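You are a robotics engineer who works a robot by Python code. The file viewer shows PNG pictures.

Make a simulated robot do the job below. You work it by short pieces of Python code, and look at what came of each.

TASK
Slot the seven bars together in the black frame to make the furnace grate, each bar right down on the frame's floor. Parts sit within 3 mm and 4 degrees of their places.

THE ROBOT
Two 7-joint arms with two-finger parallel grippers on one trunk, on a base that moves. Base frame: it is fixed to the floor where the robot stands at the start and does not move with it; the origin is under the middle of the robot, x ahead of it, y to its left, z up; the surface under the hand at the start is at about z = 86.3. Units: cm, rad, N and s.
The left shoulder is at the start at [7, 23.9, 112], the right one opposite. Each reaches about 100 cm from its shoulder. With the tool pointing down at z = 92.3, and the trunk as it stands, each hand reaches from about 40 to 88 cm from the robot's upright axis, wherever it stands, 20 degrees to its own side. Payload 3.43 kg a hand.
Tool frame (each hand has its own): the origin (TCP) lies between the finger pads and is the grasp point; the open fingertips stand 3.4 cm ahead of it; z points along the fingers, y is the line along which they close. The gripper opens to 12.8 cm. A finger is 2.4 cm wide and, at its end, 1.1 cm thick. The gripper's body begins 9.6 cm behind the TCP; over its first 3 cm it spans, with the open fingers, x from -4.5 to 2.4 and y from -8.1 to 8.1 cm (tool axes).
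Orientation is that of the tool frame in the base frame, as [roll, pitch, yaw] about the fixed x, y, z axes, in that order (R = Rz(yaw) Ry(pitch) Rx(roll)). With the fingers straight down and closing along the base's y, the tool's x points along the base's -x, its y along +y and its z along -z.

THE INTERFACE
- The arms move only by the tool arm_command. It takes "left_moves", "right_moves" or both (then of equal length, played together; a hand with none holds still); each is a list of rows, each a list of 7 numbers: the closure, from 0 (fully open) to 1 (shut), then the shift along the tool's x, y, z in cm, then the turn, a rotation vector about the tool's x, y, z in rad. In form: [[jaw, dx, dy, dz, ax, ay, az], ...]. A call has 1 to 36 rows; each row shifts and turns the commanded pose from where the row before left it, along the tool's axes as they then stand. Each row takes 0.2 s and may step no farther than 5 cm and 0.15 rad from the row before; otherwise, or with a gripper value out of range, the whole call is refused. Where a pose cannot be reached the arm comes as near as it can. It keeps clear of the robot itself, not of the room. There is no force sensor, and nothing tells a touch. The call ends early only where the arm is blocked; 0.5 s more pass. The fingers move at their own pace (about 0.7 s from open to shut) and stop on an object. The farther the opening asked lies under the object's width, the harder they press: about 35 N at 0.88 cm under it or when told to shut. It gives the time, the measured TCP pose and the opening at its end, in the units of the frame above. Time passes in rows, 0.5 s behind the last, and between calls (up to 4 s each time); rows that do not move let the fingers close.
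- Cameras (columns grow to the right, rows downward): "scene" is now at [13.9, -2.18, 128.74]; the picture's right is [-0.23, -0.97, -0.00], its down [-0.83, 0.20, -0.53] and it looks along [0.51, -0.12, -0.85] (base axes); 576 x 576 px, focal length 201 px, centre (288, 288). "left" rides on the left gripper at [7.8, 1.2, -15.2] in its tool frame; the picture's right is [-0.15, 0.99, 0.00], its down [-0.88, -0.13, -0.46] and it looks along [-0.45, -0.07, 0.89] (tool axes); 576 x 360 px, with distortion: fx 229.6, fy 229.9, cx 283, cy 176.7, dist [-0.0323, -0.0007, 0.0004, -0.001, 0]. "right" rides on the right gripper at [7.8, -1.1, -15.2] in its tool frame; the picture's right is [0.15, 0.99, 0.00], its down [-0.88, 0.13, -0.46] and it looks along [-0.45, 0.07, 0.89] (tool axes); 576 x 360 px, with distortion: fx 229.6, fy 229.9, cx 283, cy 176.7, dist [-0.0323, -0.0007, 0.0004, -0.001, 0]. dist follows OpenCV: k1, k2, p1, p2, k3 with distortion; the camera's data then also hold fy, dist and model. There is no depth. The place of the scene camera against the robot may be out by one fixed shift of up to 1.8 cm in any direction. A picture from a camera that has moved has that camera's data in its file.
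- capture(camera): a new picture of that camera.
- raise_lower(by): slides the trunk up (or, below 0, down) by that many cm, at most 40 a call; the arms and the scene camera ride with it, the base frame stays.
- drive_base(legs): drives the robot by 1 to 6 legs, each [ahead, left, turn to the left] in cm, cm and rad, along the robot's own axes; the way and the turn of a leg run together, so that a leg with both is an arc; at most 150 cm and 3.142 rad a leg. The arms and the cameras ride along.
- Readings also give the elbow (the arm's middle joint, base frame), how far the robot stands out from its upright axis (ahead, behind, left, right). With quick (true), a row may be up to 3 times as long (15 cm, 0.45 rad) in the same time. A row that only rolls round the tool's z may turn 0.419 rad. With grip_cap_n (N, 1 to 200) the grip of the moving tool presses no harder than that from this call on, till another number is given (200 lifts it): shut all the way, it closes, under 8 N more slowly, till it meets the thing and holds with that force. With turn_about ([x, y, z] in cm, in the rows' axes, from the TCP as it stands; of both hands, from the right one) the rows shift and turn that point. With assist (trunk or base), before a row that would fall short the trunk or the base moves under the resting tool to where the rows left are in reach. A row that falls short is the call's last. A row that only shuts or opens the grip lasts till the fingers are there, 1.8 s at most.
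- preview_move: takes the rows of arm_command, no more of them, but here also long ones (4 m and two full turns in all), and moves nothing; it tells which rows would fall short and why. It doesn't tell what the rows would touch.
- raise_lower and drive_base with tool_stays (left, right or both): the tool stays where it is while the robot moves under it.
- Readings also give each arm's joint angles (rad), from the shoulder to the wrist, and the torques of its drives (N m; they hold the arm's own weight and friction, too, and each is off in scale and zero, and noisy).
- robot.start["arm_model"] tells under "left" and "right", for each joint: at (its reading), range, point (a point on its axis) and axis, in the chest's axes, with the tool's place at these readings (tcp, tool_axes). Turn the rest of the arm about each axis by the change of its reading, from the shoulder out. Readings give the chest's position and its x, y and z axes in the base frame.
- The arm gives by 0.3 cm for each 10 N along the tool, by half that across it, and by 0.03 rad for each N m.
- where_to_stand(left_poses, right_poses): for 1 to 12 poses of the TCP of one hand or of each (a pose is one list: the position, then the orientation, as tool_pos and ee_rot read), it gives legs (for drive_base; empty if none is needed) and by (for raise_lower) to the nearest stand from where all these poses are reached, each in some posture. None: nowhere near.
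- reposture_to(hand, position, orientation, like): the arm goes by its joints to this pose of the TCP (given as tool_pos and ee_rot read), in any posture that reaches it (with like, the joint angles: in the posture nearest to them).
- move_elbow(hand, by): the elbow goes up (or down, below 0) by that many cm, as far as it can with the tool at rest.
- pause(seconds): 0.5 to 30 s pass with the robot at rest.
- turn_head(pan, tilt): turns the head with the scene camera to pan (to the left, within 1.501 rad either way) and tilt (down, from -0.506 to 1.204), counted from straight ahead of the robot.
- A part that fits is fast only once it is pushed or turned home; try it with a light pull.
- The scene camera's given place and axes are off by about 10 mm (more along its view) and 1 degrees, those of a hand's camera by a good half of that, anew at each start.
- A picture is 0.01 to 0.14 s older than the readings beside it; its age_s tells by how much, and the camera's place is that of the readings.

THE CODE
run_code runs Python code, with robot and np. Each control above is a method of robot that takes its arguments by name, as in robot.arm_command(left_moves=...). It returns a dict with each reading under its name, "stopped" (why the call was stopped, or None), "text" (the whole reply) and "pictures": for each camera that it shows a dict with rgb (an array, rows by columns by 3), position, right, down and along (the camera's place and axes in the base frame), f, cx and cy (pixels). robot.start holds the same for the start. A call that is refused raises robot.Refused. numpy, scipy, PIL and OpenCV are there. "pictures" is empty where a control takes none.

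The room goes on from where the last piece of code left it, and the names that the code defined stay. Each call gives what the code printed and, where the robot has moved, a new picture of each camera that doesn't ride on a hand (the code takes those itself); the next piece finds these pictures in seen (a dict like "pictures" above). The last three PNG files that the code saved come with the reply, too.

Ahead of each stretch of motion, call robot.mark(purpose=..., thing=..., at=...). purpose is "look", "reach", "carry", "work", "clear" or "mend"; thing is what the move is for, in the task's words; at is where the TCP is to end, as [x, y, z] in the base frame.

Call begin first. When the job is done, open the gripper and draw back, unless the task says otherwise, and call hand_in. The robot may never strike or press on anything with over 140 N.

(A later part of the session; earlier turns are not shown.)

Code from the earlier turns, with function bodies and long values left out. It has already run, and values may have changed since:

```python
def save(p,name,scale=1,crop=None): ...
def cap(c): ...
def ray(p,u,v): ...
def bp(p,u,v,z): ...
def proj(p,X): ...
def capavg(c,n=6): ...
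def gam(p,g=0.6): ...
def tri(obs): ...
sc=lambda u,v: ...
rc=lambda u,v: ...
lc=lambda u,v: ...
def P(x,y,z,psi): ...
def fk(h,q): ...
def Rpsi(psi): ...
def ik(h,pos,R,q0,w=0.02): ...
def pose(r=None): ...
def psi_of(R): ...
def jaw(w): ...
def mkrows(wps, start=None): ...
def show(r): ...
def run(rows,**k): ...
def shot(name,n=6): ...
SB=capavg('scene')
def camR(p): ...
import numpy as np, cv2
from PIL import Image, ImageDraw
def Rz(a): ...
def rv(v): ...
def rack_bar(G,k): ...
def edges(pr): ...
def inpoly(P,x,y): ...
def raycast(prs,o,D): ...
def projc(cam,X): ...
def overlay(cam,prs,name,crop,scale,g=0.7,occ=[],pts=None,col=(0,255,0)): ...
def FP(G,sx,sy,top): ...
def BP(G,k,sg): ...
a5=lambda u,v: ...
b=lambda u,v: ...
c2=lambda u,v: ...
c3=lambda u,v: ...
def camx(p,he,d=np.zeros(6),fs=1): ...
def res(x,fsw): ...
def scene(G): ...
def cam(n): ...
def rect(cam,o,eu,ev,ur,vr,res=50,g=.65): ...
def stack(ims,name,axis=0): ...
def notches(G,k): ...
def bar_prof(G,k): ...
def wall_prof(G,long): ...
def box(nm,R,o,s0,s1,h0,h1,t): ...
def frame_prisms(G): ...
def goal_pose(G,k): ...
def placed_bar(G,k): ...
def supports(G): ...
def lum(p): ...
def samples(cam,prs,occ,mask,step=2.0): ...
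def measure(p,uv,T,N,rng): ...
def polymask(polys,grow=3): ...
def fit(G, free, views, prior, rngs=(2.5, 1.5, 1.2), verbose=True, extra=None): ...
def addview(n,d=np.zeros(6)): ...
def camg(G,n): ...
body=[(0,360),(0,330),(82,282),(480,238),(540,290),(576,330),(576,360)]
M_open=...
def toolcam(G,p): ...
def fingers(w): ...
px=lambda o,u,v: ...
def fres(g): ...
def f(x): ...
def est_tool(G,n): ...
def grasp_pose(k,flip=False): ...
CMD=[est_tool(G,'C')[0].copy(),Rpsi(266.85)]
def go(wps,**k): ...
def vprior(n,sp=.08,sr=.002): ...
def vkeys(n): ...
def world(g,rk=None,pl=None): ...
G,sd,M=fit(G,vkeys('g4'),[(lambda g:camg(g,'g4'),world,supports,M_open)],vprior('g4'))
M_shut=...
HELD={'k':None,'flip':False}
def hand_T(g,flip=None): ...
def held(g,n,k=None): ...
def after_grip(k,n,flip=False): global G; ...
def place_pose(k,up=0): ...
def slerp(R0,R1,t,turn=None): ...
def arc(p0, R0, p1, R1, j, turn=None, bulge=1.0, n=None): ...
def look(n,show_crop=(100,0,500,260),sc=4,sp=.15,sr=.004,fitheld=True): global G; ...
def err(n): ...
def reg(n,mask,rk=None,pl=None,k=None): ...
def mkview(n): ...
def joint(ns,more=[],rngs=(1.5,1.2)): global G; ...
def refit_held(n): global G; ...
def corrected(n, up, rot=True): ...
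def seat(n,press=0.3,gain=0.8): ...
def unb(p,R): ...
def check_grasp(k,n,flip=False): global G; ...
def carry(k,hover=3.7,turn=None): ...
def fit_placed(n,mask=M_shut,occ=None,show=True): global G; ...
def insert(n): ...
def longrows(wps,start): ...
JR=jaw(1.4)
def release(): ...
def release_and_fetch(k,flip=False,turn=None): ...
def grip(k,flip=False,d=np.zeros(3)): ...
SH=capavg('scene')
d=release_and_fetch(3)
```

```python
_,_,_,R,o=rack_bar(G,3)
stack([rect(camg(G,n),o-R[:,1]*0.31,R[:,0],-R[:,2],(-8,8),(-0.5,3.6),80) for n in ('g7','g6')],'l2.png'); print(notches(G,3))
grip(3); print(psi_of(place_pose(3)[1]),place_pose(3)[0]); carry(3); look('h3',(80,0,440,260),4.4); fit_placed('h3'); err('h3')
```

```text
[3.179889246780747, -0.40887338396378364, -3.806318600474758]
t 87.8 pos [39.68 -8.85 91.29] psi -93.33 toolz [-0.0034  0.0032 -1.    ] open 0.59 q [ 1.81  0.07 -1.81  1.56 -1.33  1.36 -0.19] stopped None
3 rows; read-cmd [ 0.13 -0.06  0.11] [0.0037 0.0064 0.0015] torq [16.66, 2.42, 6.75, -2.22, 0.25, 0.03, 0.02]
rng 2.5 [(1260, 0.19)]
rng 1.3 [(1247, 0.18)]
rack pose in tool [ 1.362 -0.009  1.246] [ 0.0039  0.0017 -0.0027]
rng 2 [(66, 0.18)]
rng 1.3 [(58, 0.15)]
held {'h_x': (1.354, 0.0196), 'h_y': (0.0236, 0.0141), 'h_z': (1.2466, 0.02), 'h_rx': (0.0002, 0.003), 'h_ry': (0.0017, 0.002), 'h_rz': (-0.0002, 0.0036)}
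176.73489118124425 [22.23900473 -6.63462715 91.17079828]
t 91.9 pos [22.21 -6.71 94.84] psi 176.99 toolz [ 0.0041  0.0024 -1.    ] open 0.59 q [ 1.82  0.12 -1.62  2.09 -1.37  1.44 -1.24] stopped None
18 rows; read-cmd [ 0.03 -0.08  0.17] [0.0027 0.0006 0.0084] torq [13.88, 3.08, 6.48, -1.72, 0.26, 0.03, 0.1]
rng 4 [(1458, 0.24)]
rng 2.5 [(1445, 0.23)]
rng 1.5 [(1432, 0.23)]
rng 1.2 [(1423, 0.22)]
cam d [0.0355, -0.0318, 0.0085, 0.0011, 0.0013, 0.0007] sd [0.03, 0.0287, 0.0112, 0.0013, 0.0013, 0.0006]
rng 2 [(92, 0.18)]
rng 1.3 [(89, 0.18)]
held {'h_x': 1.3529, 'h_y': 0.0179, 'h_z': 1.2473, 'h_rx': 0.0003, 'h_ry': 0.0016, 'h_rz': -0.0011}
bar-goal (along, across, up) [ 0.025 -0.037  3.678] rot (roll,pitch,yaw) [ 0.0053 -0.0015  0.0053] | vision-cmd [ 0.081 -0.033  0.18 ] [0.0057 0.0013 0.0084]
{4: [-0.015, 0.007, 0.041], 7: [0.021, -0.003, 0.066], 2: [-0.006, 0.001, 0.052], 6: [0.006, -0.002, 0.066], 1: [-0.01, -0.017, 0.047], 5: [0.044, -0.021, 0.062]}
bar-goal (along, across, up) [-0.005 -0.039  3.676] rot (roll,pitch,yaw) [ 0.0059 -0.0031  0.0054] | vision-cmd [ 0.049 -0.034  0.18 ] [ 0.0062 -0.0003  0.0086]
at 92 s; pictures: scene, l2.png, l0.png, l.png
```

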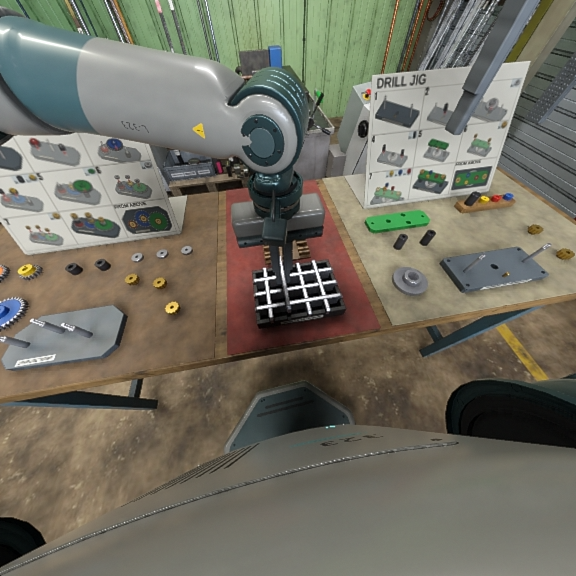

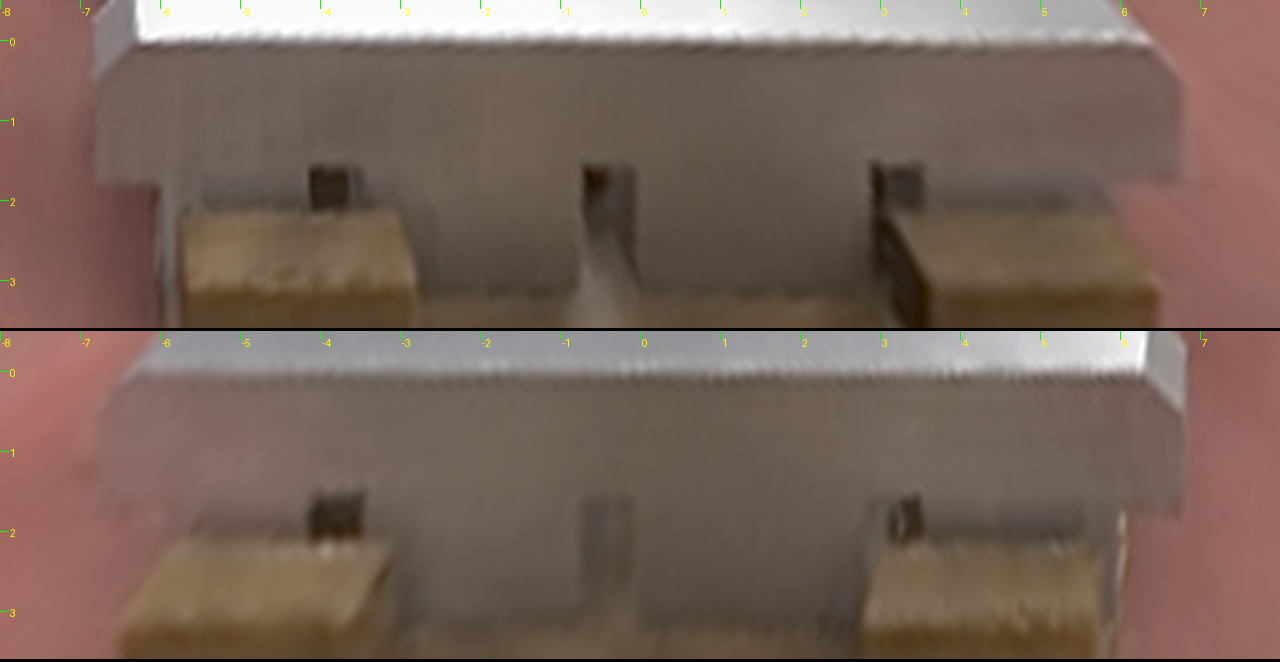

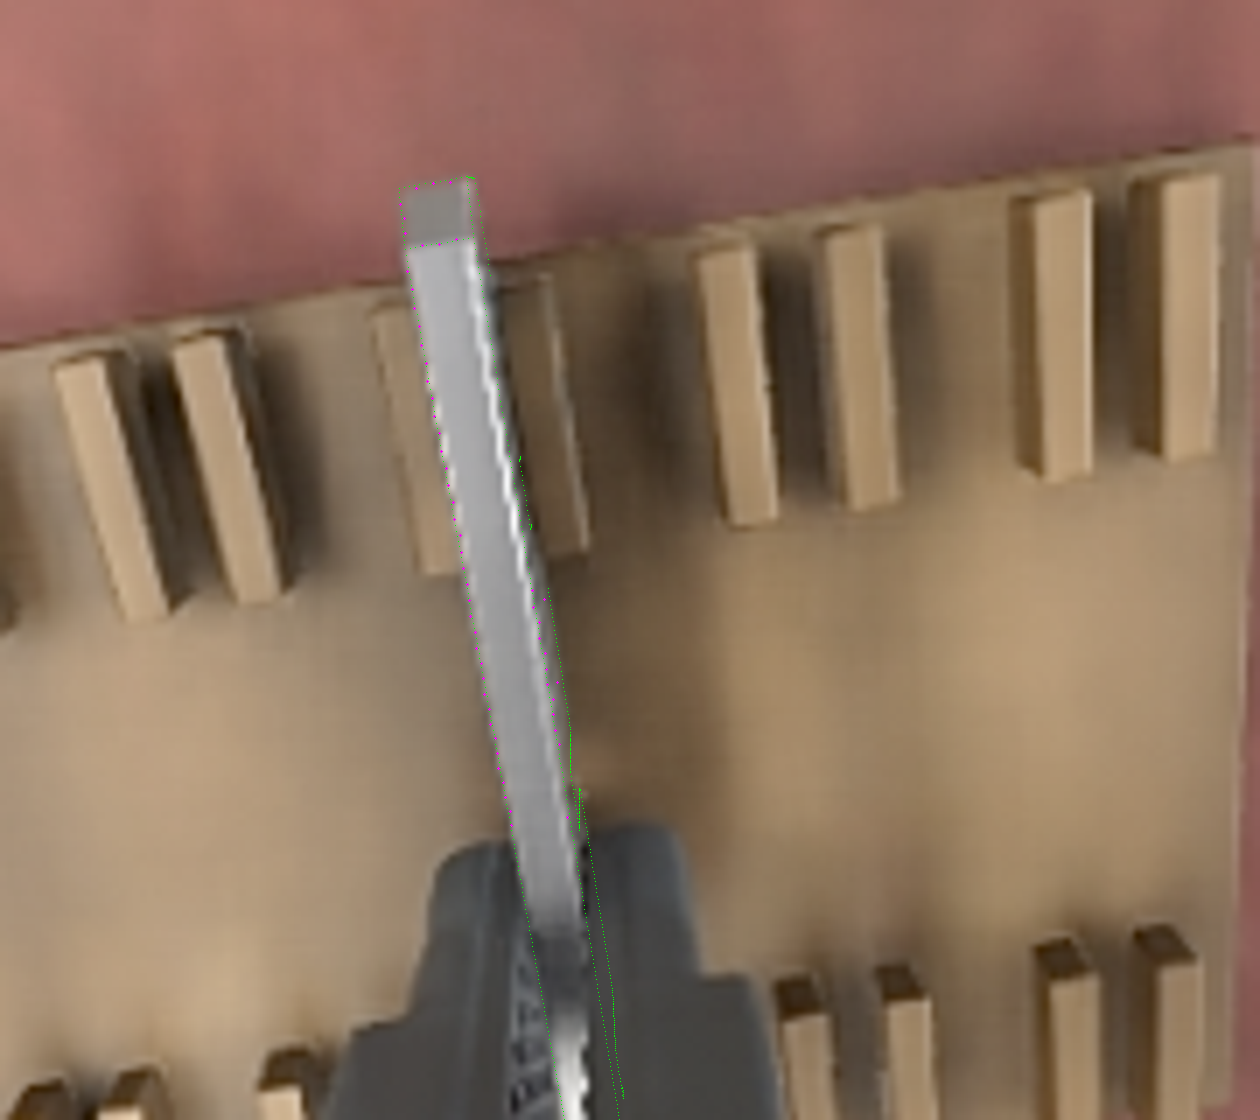

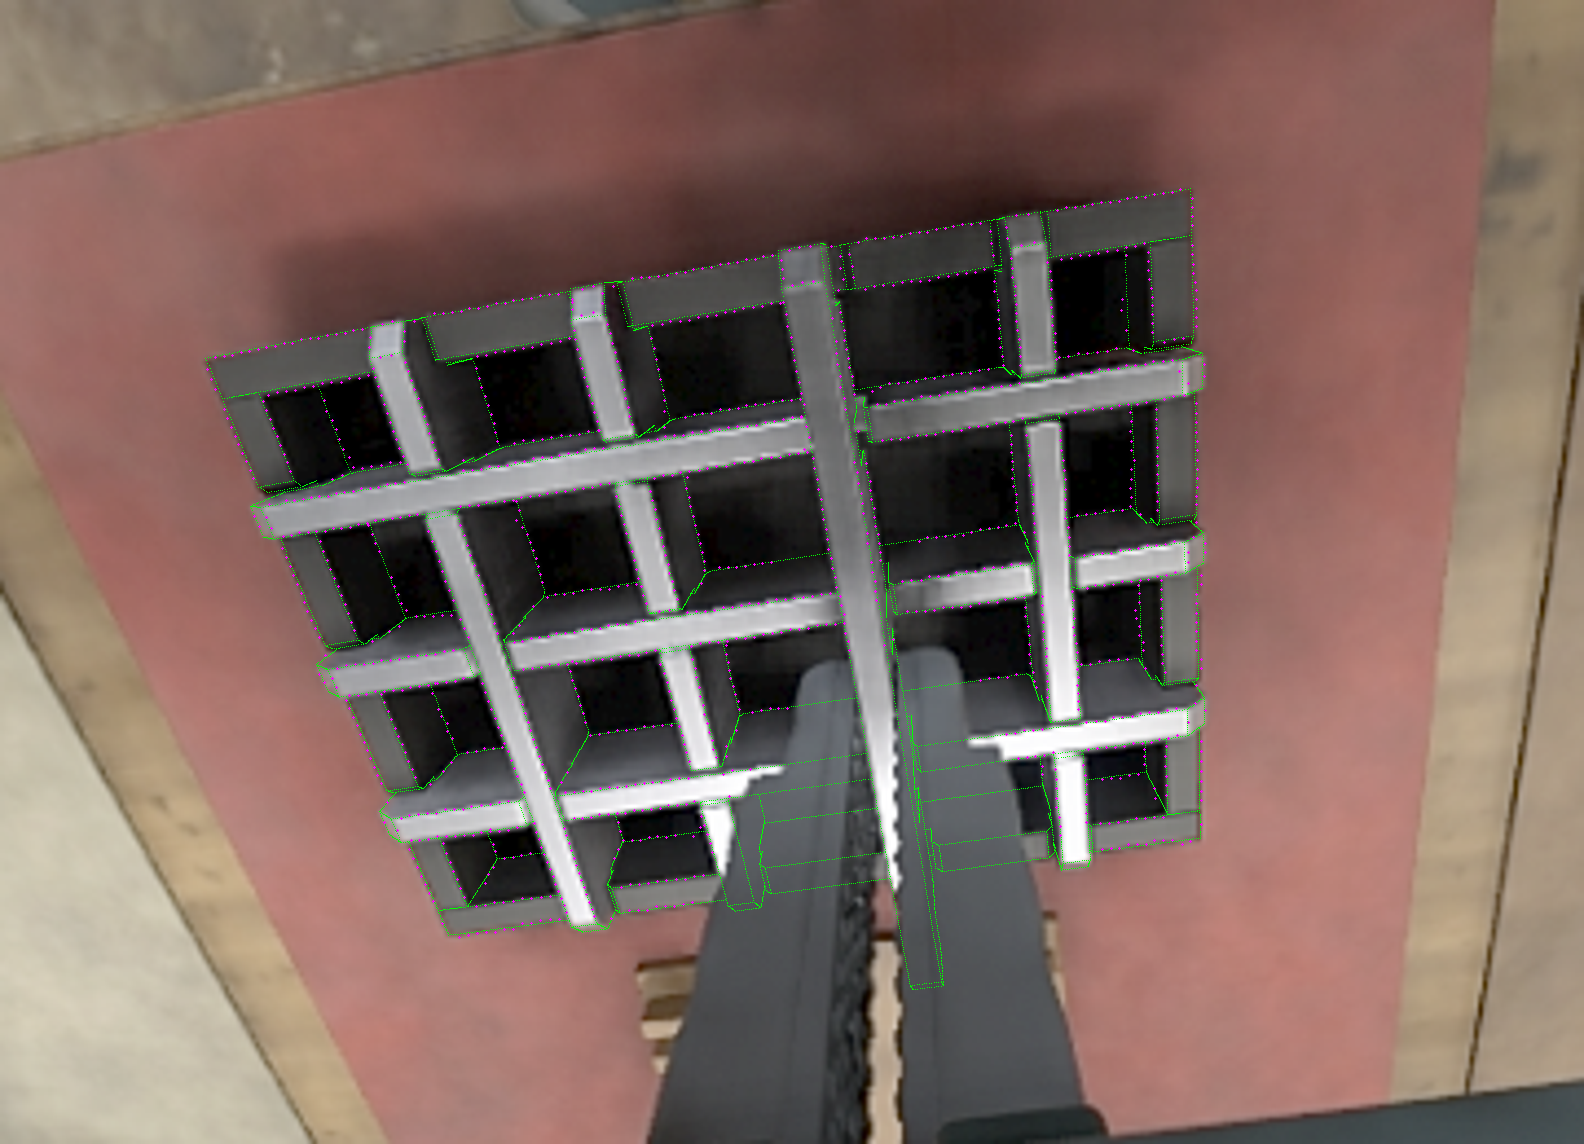

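```python
def insert(n,thr=0.005):
    k=HELD['k']; p1,R1=corrected(n,0,rot=False); e,w=err(n)
    if np.abs(w).max()>thr: R1=corrected(n,0)[1]
    robot.mark(purpose='work',thing='bar %d'%k,at=p1.round(1).tolist())
    go([(p1+[0,0,3.1],R1,1,.8),(p1+[0,0,2.2],R1,1,.9),(p1+[0,0,1.0],R1,1,.4)])
    e,w=look('m%d'%k,(140,10,440,250),5)
    if e[2]>1.2 or abs(w[1])>0.012: print('NOT IN'); return False
    p2,R2=corrected('m%d'%k,0,rot=False); p2[:2]=CMD[0][:2]+0.7*(p2[:2]-CMD[0][:2])
    go([(p2+[0,0,-.35],R2,1,.47)])
    e,w=look('s%d'%k,(90,10,420,250),4.6); return e[2]<0.12
print(insert('h3'))
SH=capavg('scene'); save(gam(SH,.6),'s.png',10,(235,240,355,335))
```

```text
bar-goal (along, across, up) [-0.005 -0.039  3.676] rot (roll,pitch,yaw) [ 0.0059 -0.0031  0.0054] | vision-cmd [ 0.049 -0.034  0.18 ] [ 0.0062 -0.0003  0.0086]
t 93.3 pos [22.32 -6.76 92.22] psi 176.41 toolz [ 7.0e-04 -4.6e-03 -1.0e+00] open 0.59 q [ 1.78  0.11 -1.65  2.1  -1.43  1.42 -1.23] stopped None
5 rows; read-cmd [ 0.13 -0.16  0.23] [0.0014 0.0007 0.0038] torq [13.97, 0.76, 6.89, -2.01, 0.23, -0.1, 0.0]
rng 4 [(1633, 0.25)]
rng 2.5 [(1612, 0.21)]
rng 1.5 [(1595, 0.21)]
rng 1.2 [(1591, 0.2)]
cam d [0.1746, -0.0556, 0.0352, 0.001, 0.003, 0.0009] sd [0.0213, 0.0202, 0.0083, 0.0011, 0.001, 0.0005]
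rng 2 [(90, 0.14)]
rng 1.3 [(89, 0.15)]
held {'h_x': 1.3382, 'h_y': 0.0191, 'h_z': 1.2462, 'h_rx': -0.0001, 'h_ry': 0.0018, 'h_rz': -0.0012}
bar-goal (along, across, up) [ 0.008 -0.02   0.993] rot (roll,pitch,yaw) [-0.001  -0.0001 -0.0039] | vision-cmd [ 0.04  -0.058  0.173] [ 0.0048 -0.0005  0.0046]
t 94.3 pos [22.36 -6.54 91.31] psi 176.59 toolz [ 0.0017 -0.0057 -1.    ] open 0.59 q [ 1.76  0.11 -1.66  2.1  -1.45  1.41 -1.23] stopped None
3 rows; read-cmd [0.17 0.04 0.66] [ 0.0003 -0.0003  0.0068] torq [11.34, 0.72, 2.84, -1.03, 0.24, -0.04, -0.06]
rng 4 [(1682, 0.24)]
rng 2.5 [(1685, 0.23)]
rng 1.5 [(1669, 0.22)]
rng 1.2 [(1667, 0.22)]
cam d [0.1891, -0.0648, -0.0746, 0.0022, 0.0038, 0.0004] sd [0.0187, 0.0183, 0.0077, 0.001, 0.001, 0.0004]
rng 2 [(84, 0.13)]
rng 1.3 [(84, 0.12)]
held {'h_x': 1.3388, 'h_y': 0.0162, 'h_z': 1.2464, 'h_rx': 0.0002, 'h_ry': 0.0018, 'h_rz': -0.0007}
bar-goal (along, across, up) [-0.006  0.014  0.087] rot (roll,pitch,yaw) [-0.0043  0.0003 -0.003 ] | vision-cmd [ 0.035 -0.032  0.609] [0.0019 0.0001 0.0059]
True
at 94 s; pictures: scene, l.png, s.png
```

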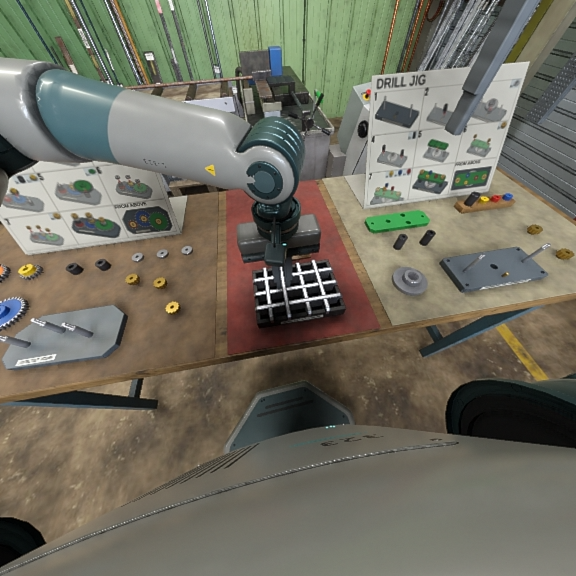

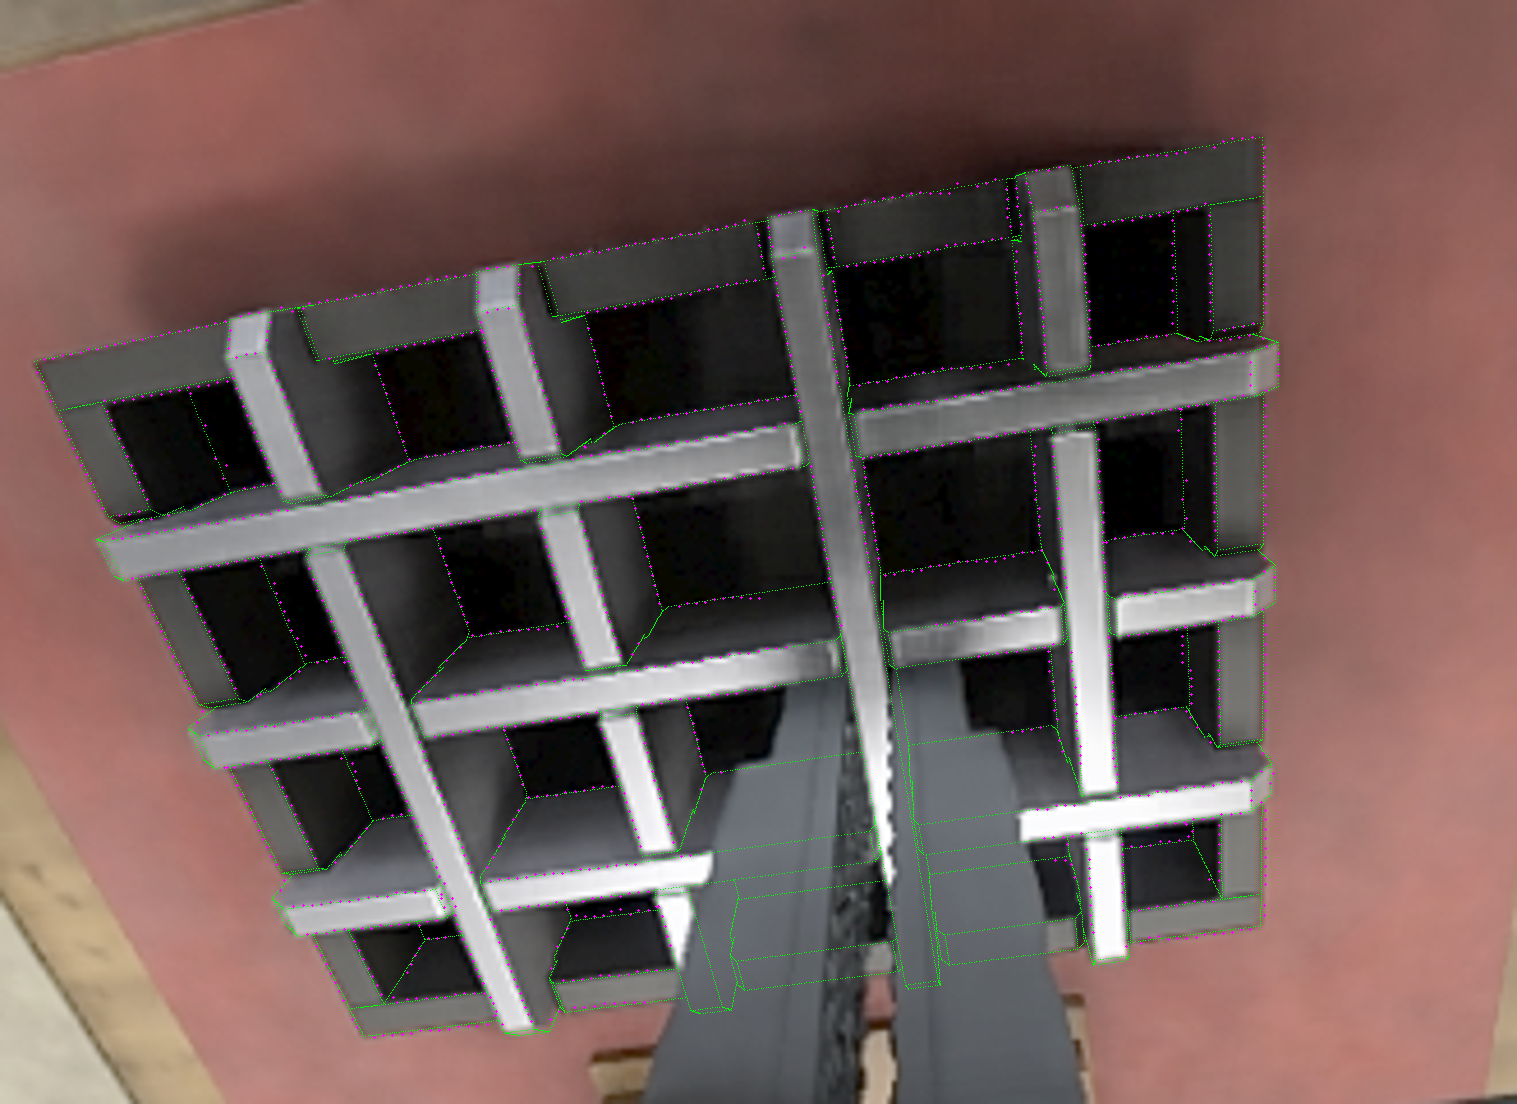

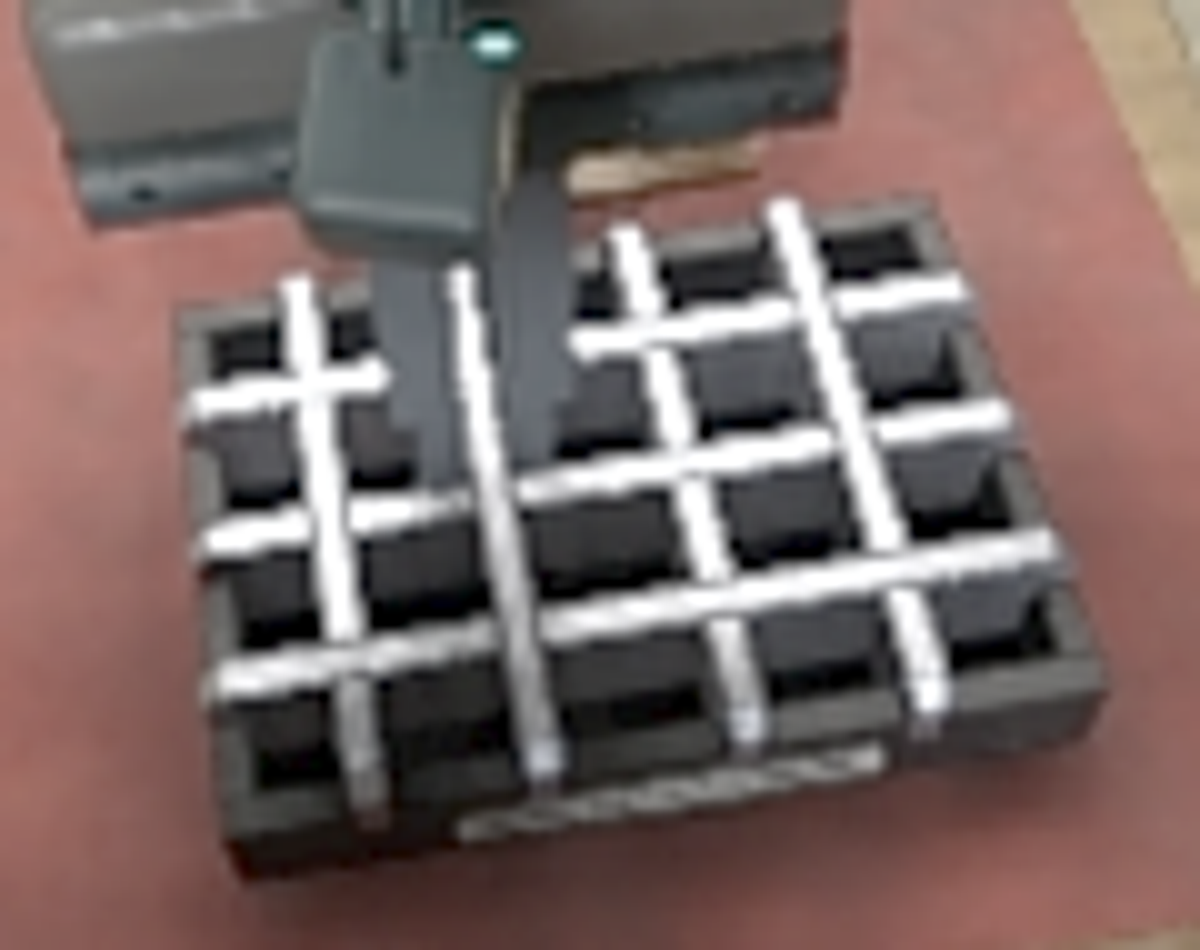

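```python
G.update(ps3=0.0,pt3=0.0,ph3=0.06)
p0,R0=release()
pe=p0+[0,0,17]
robot.mark(purpose='clear',thing='furnace grate',at=pe.round(1).tolist())
go([(p0+[0,0,1.7],R0,JR,2),(p0+[0,0,4.5],R0,JR,3),(p0+[0,0,15.5],R0,0,3.7),(pe,R0,0,2)])
p=shot('end'); addview('end')
M_wide=polymask([body,[(143,240),(165,186),(197,160),(206,160),(213,184),(182,240),(150,285),(90,285)],[(356,137),(368,136),(402,156),(460,230),(480,240),(420,250),(357,165)]])
G,sd,M=fit(G,vkeys('end'),[(lambda g:camg(g,'end'),world,supports,M_wide)],vprior('end',.15,.004),rngs=(3,2,1.3))
# every bar free in height, place and turn, from the last close pictures
def free_bar(g,k):
    nm,P_,t,R,o=placed_bar(g,k); return nm,P_,t,R@rv([g['r%d_%d'%(k,i)] for i in range(3)]),o
Gf=dict(G); ks=[]; pr={}
for k in range(1,8):
    for i in range(3): Gf['r%d_%d'%(k,i)]=0.; ks.append('r%d_%d'%(k,i)); pr[ks[-1]]=(0,.05)
    for c in ('ps','pt','ph'): ks.append(c+str(k)); pr[ks[-1]]=(Gf[ks[-1]],.3)
vs=[]
for n,m,bs in (('end',M_wide,range(1,8)),('s3',M_shut,range(1,8)),('g3',M_open,[1,2,4,5,6,7]),('s5',M_shut,[1,2,4,5,6,7])):
    vs.append((lambda g,n=n:camg(g,n),lambda g,bs=bs:frame_prisms(g)+[free_bar(g,k) for k in bs],supports,m)); ks+=vkeys(n); pr.update(vprior(n,.15,.004))
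Gf,sd,M=fit(Gf,ks,vs,pr,rngs=(2,1.3))
for k in range(1,8): print(k,'mm',[round(10*Gf[c+str(k)],2) for c in ('ps','pt','ph')],'deg',[round(float(np.degrees(Gf['r%d_%d'%(k,i)])),2) for i in range(3)])
save(gam(p,.7),'l.png',6,(130,10,370,190))
SE=capavg('scene'); stack([Image.fromarray(q['rgb']).crop((0,60,576,400)).resize((1152,680)) for q in (SB,SE)],'s.png')
```

```text
t 95.1 pos [22.45 -6.63 90.99] psi 176.59 toolz [ 0.0017 -0.0057 -1.    ] open 1.41 q [ 1.76  0.11 -1.67  2.11 -1.46  1.41 -1.23] stopped None
t 96.8 pos [ 22.42  -6.75 107.79] psi 176.59 toolz [ 7.0e-04 -5.6e-03 -1.0e+00] open 12.77 q [ 1.98  0.14 -1.43  1.98 -1.12  1.58 -1.33] stopped None
6 rows; read-cmd [ 0.23 -0.17  0.14] [0.0004 0.0007 0.0068] torq [13.48, 2.87, 6.24, -3.64, 0.45, 0.12, -0.01]
rng 3 [(997, 0.25)]
rng 2 [(975, 0.24)]
rng 1.3 [(963, 0.24)]
rng 2 [(978, 0.25), (1767, 0.21), (1249, 0.17), (1463, 0.16)]
rng 1.3 [(955, 0.24), (1749, 0.2), (1255, 0.17), (1424, 0.15)]
1 mm [0.17, -0.12, 0.38] deg [0.14, 0.12, -0.04]
2 mm [-0.06, 0.08, 0.48] deg [-0.13, 0.09, -0.1]
3 mm [0.02, -0.05, -0.54] deg [-0.4, 1.22, -0.44]
4 mm [0.13, 0.05, 0.43] deg [0.01, 0.15, -0.06]
5 mm [0.35, -0.1, 0.34] deg [-0.12, 0.1, -0.04]
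6 mm [0.19, 0.15, 0.5] deg [-0.08, 0.02, 0.03]
7 mm [-0.13, -0.05, 0.41] deg [-0.29, -0.02, 0.14]
at 97 s; pictures: scene, l.png, s.png
```

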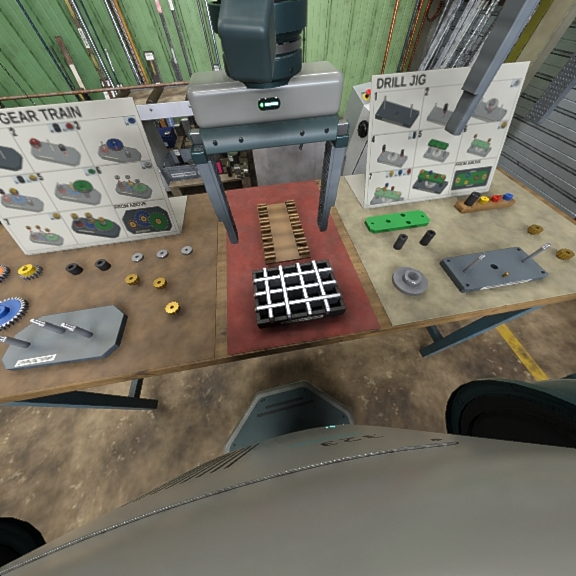

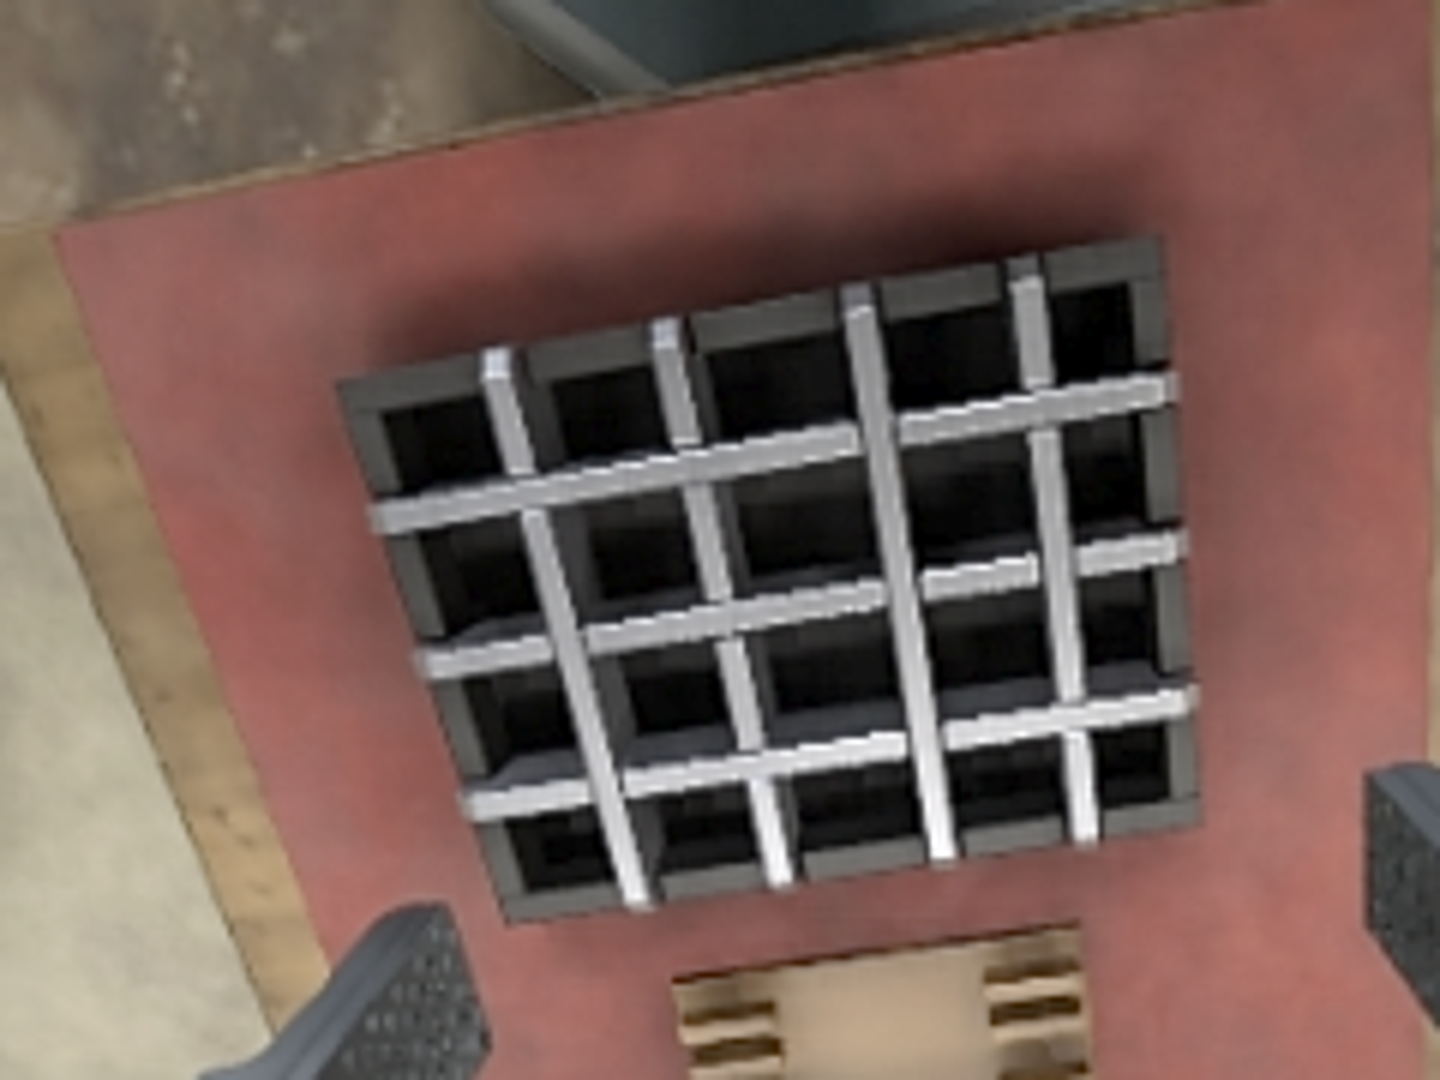

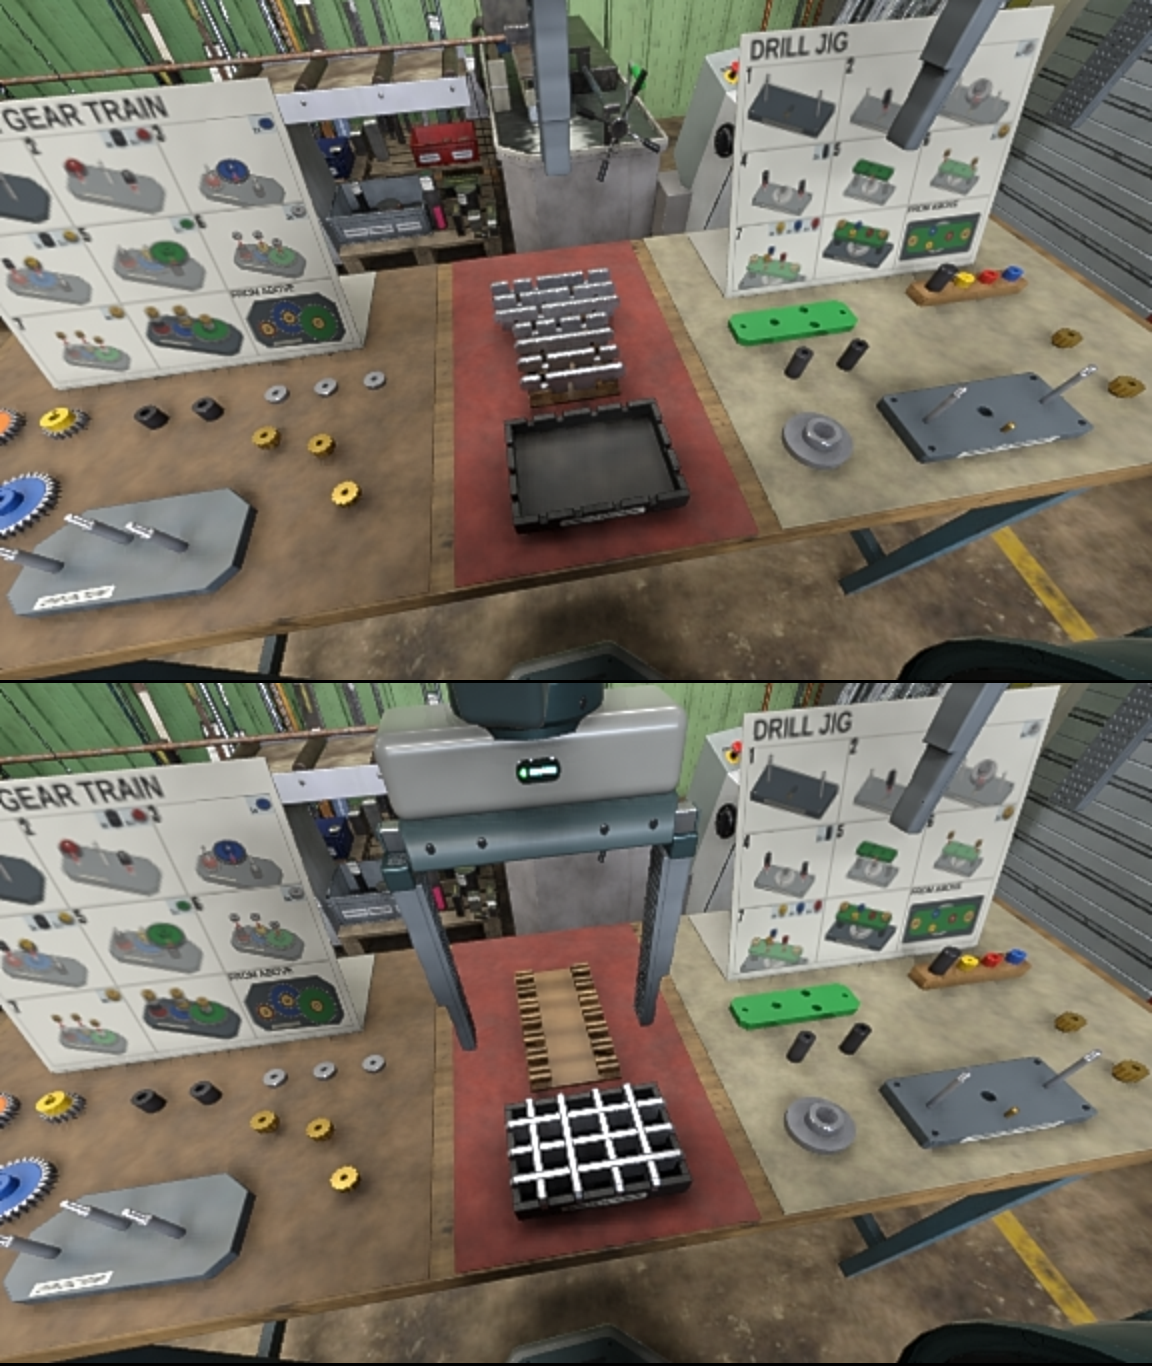

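Request:
hand_in()

```text
Handed in.
```

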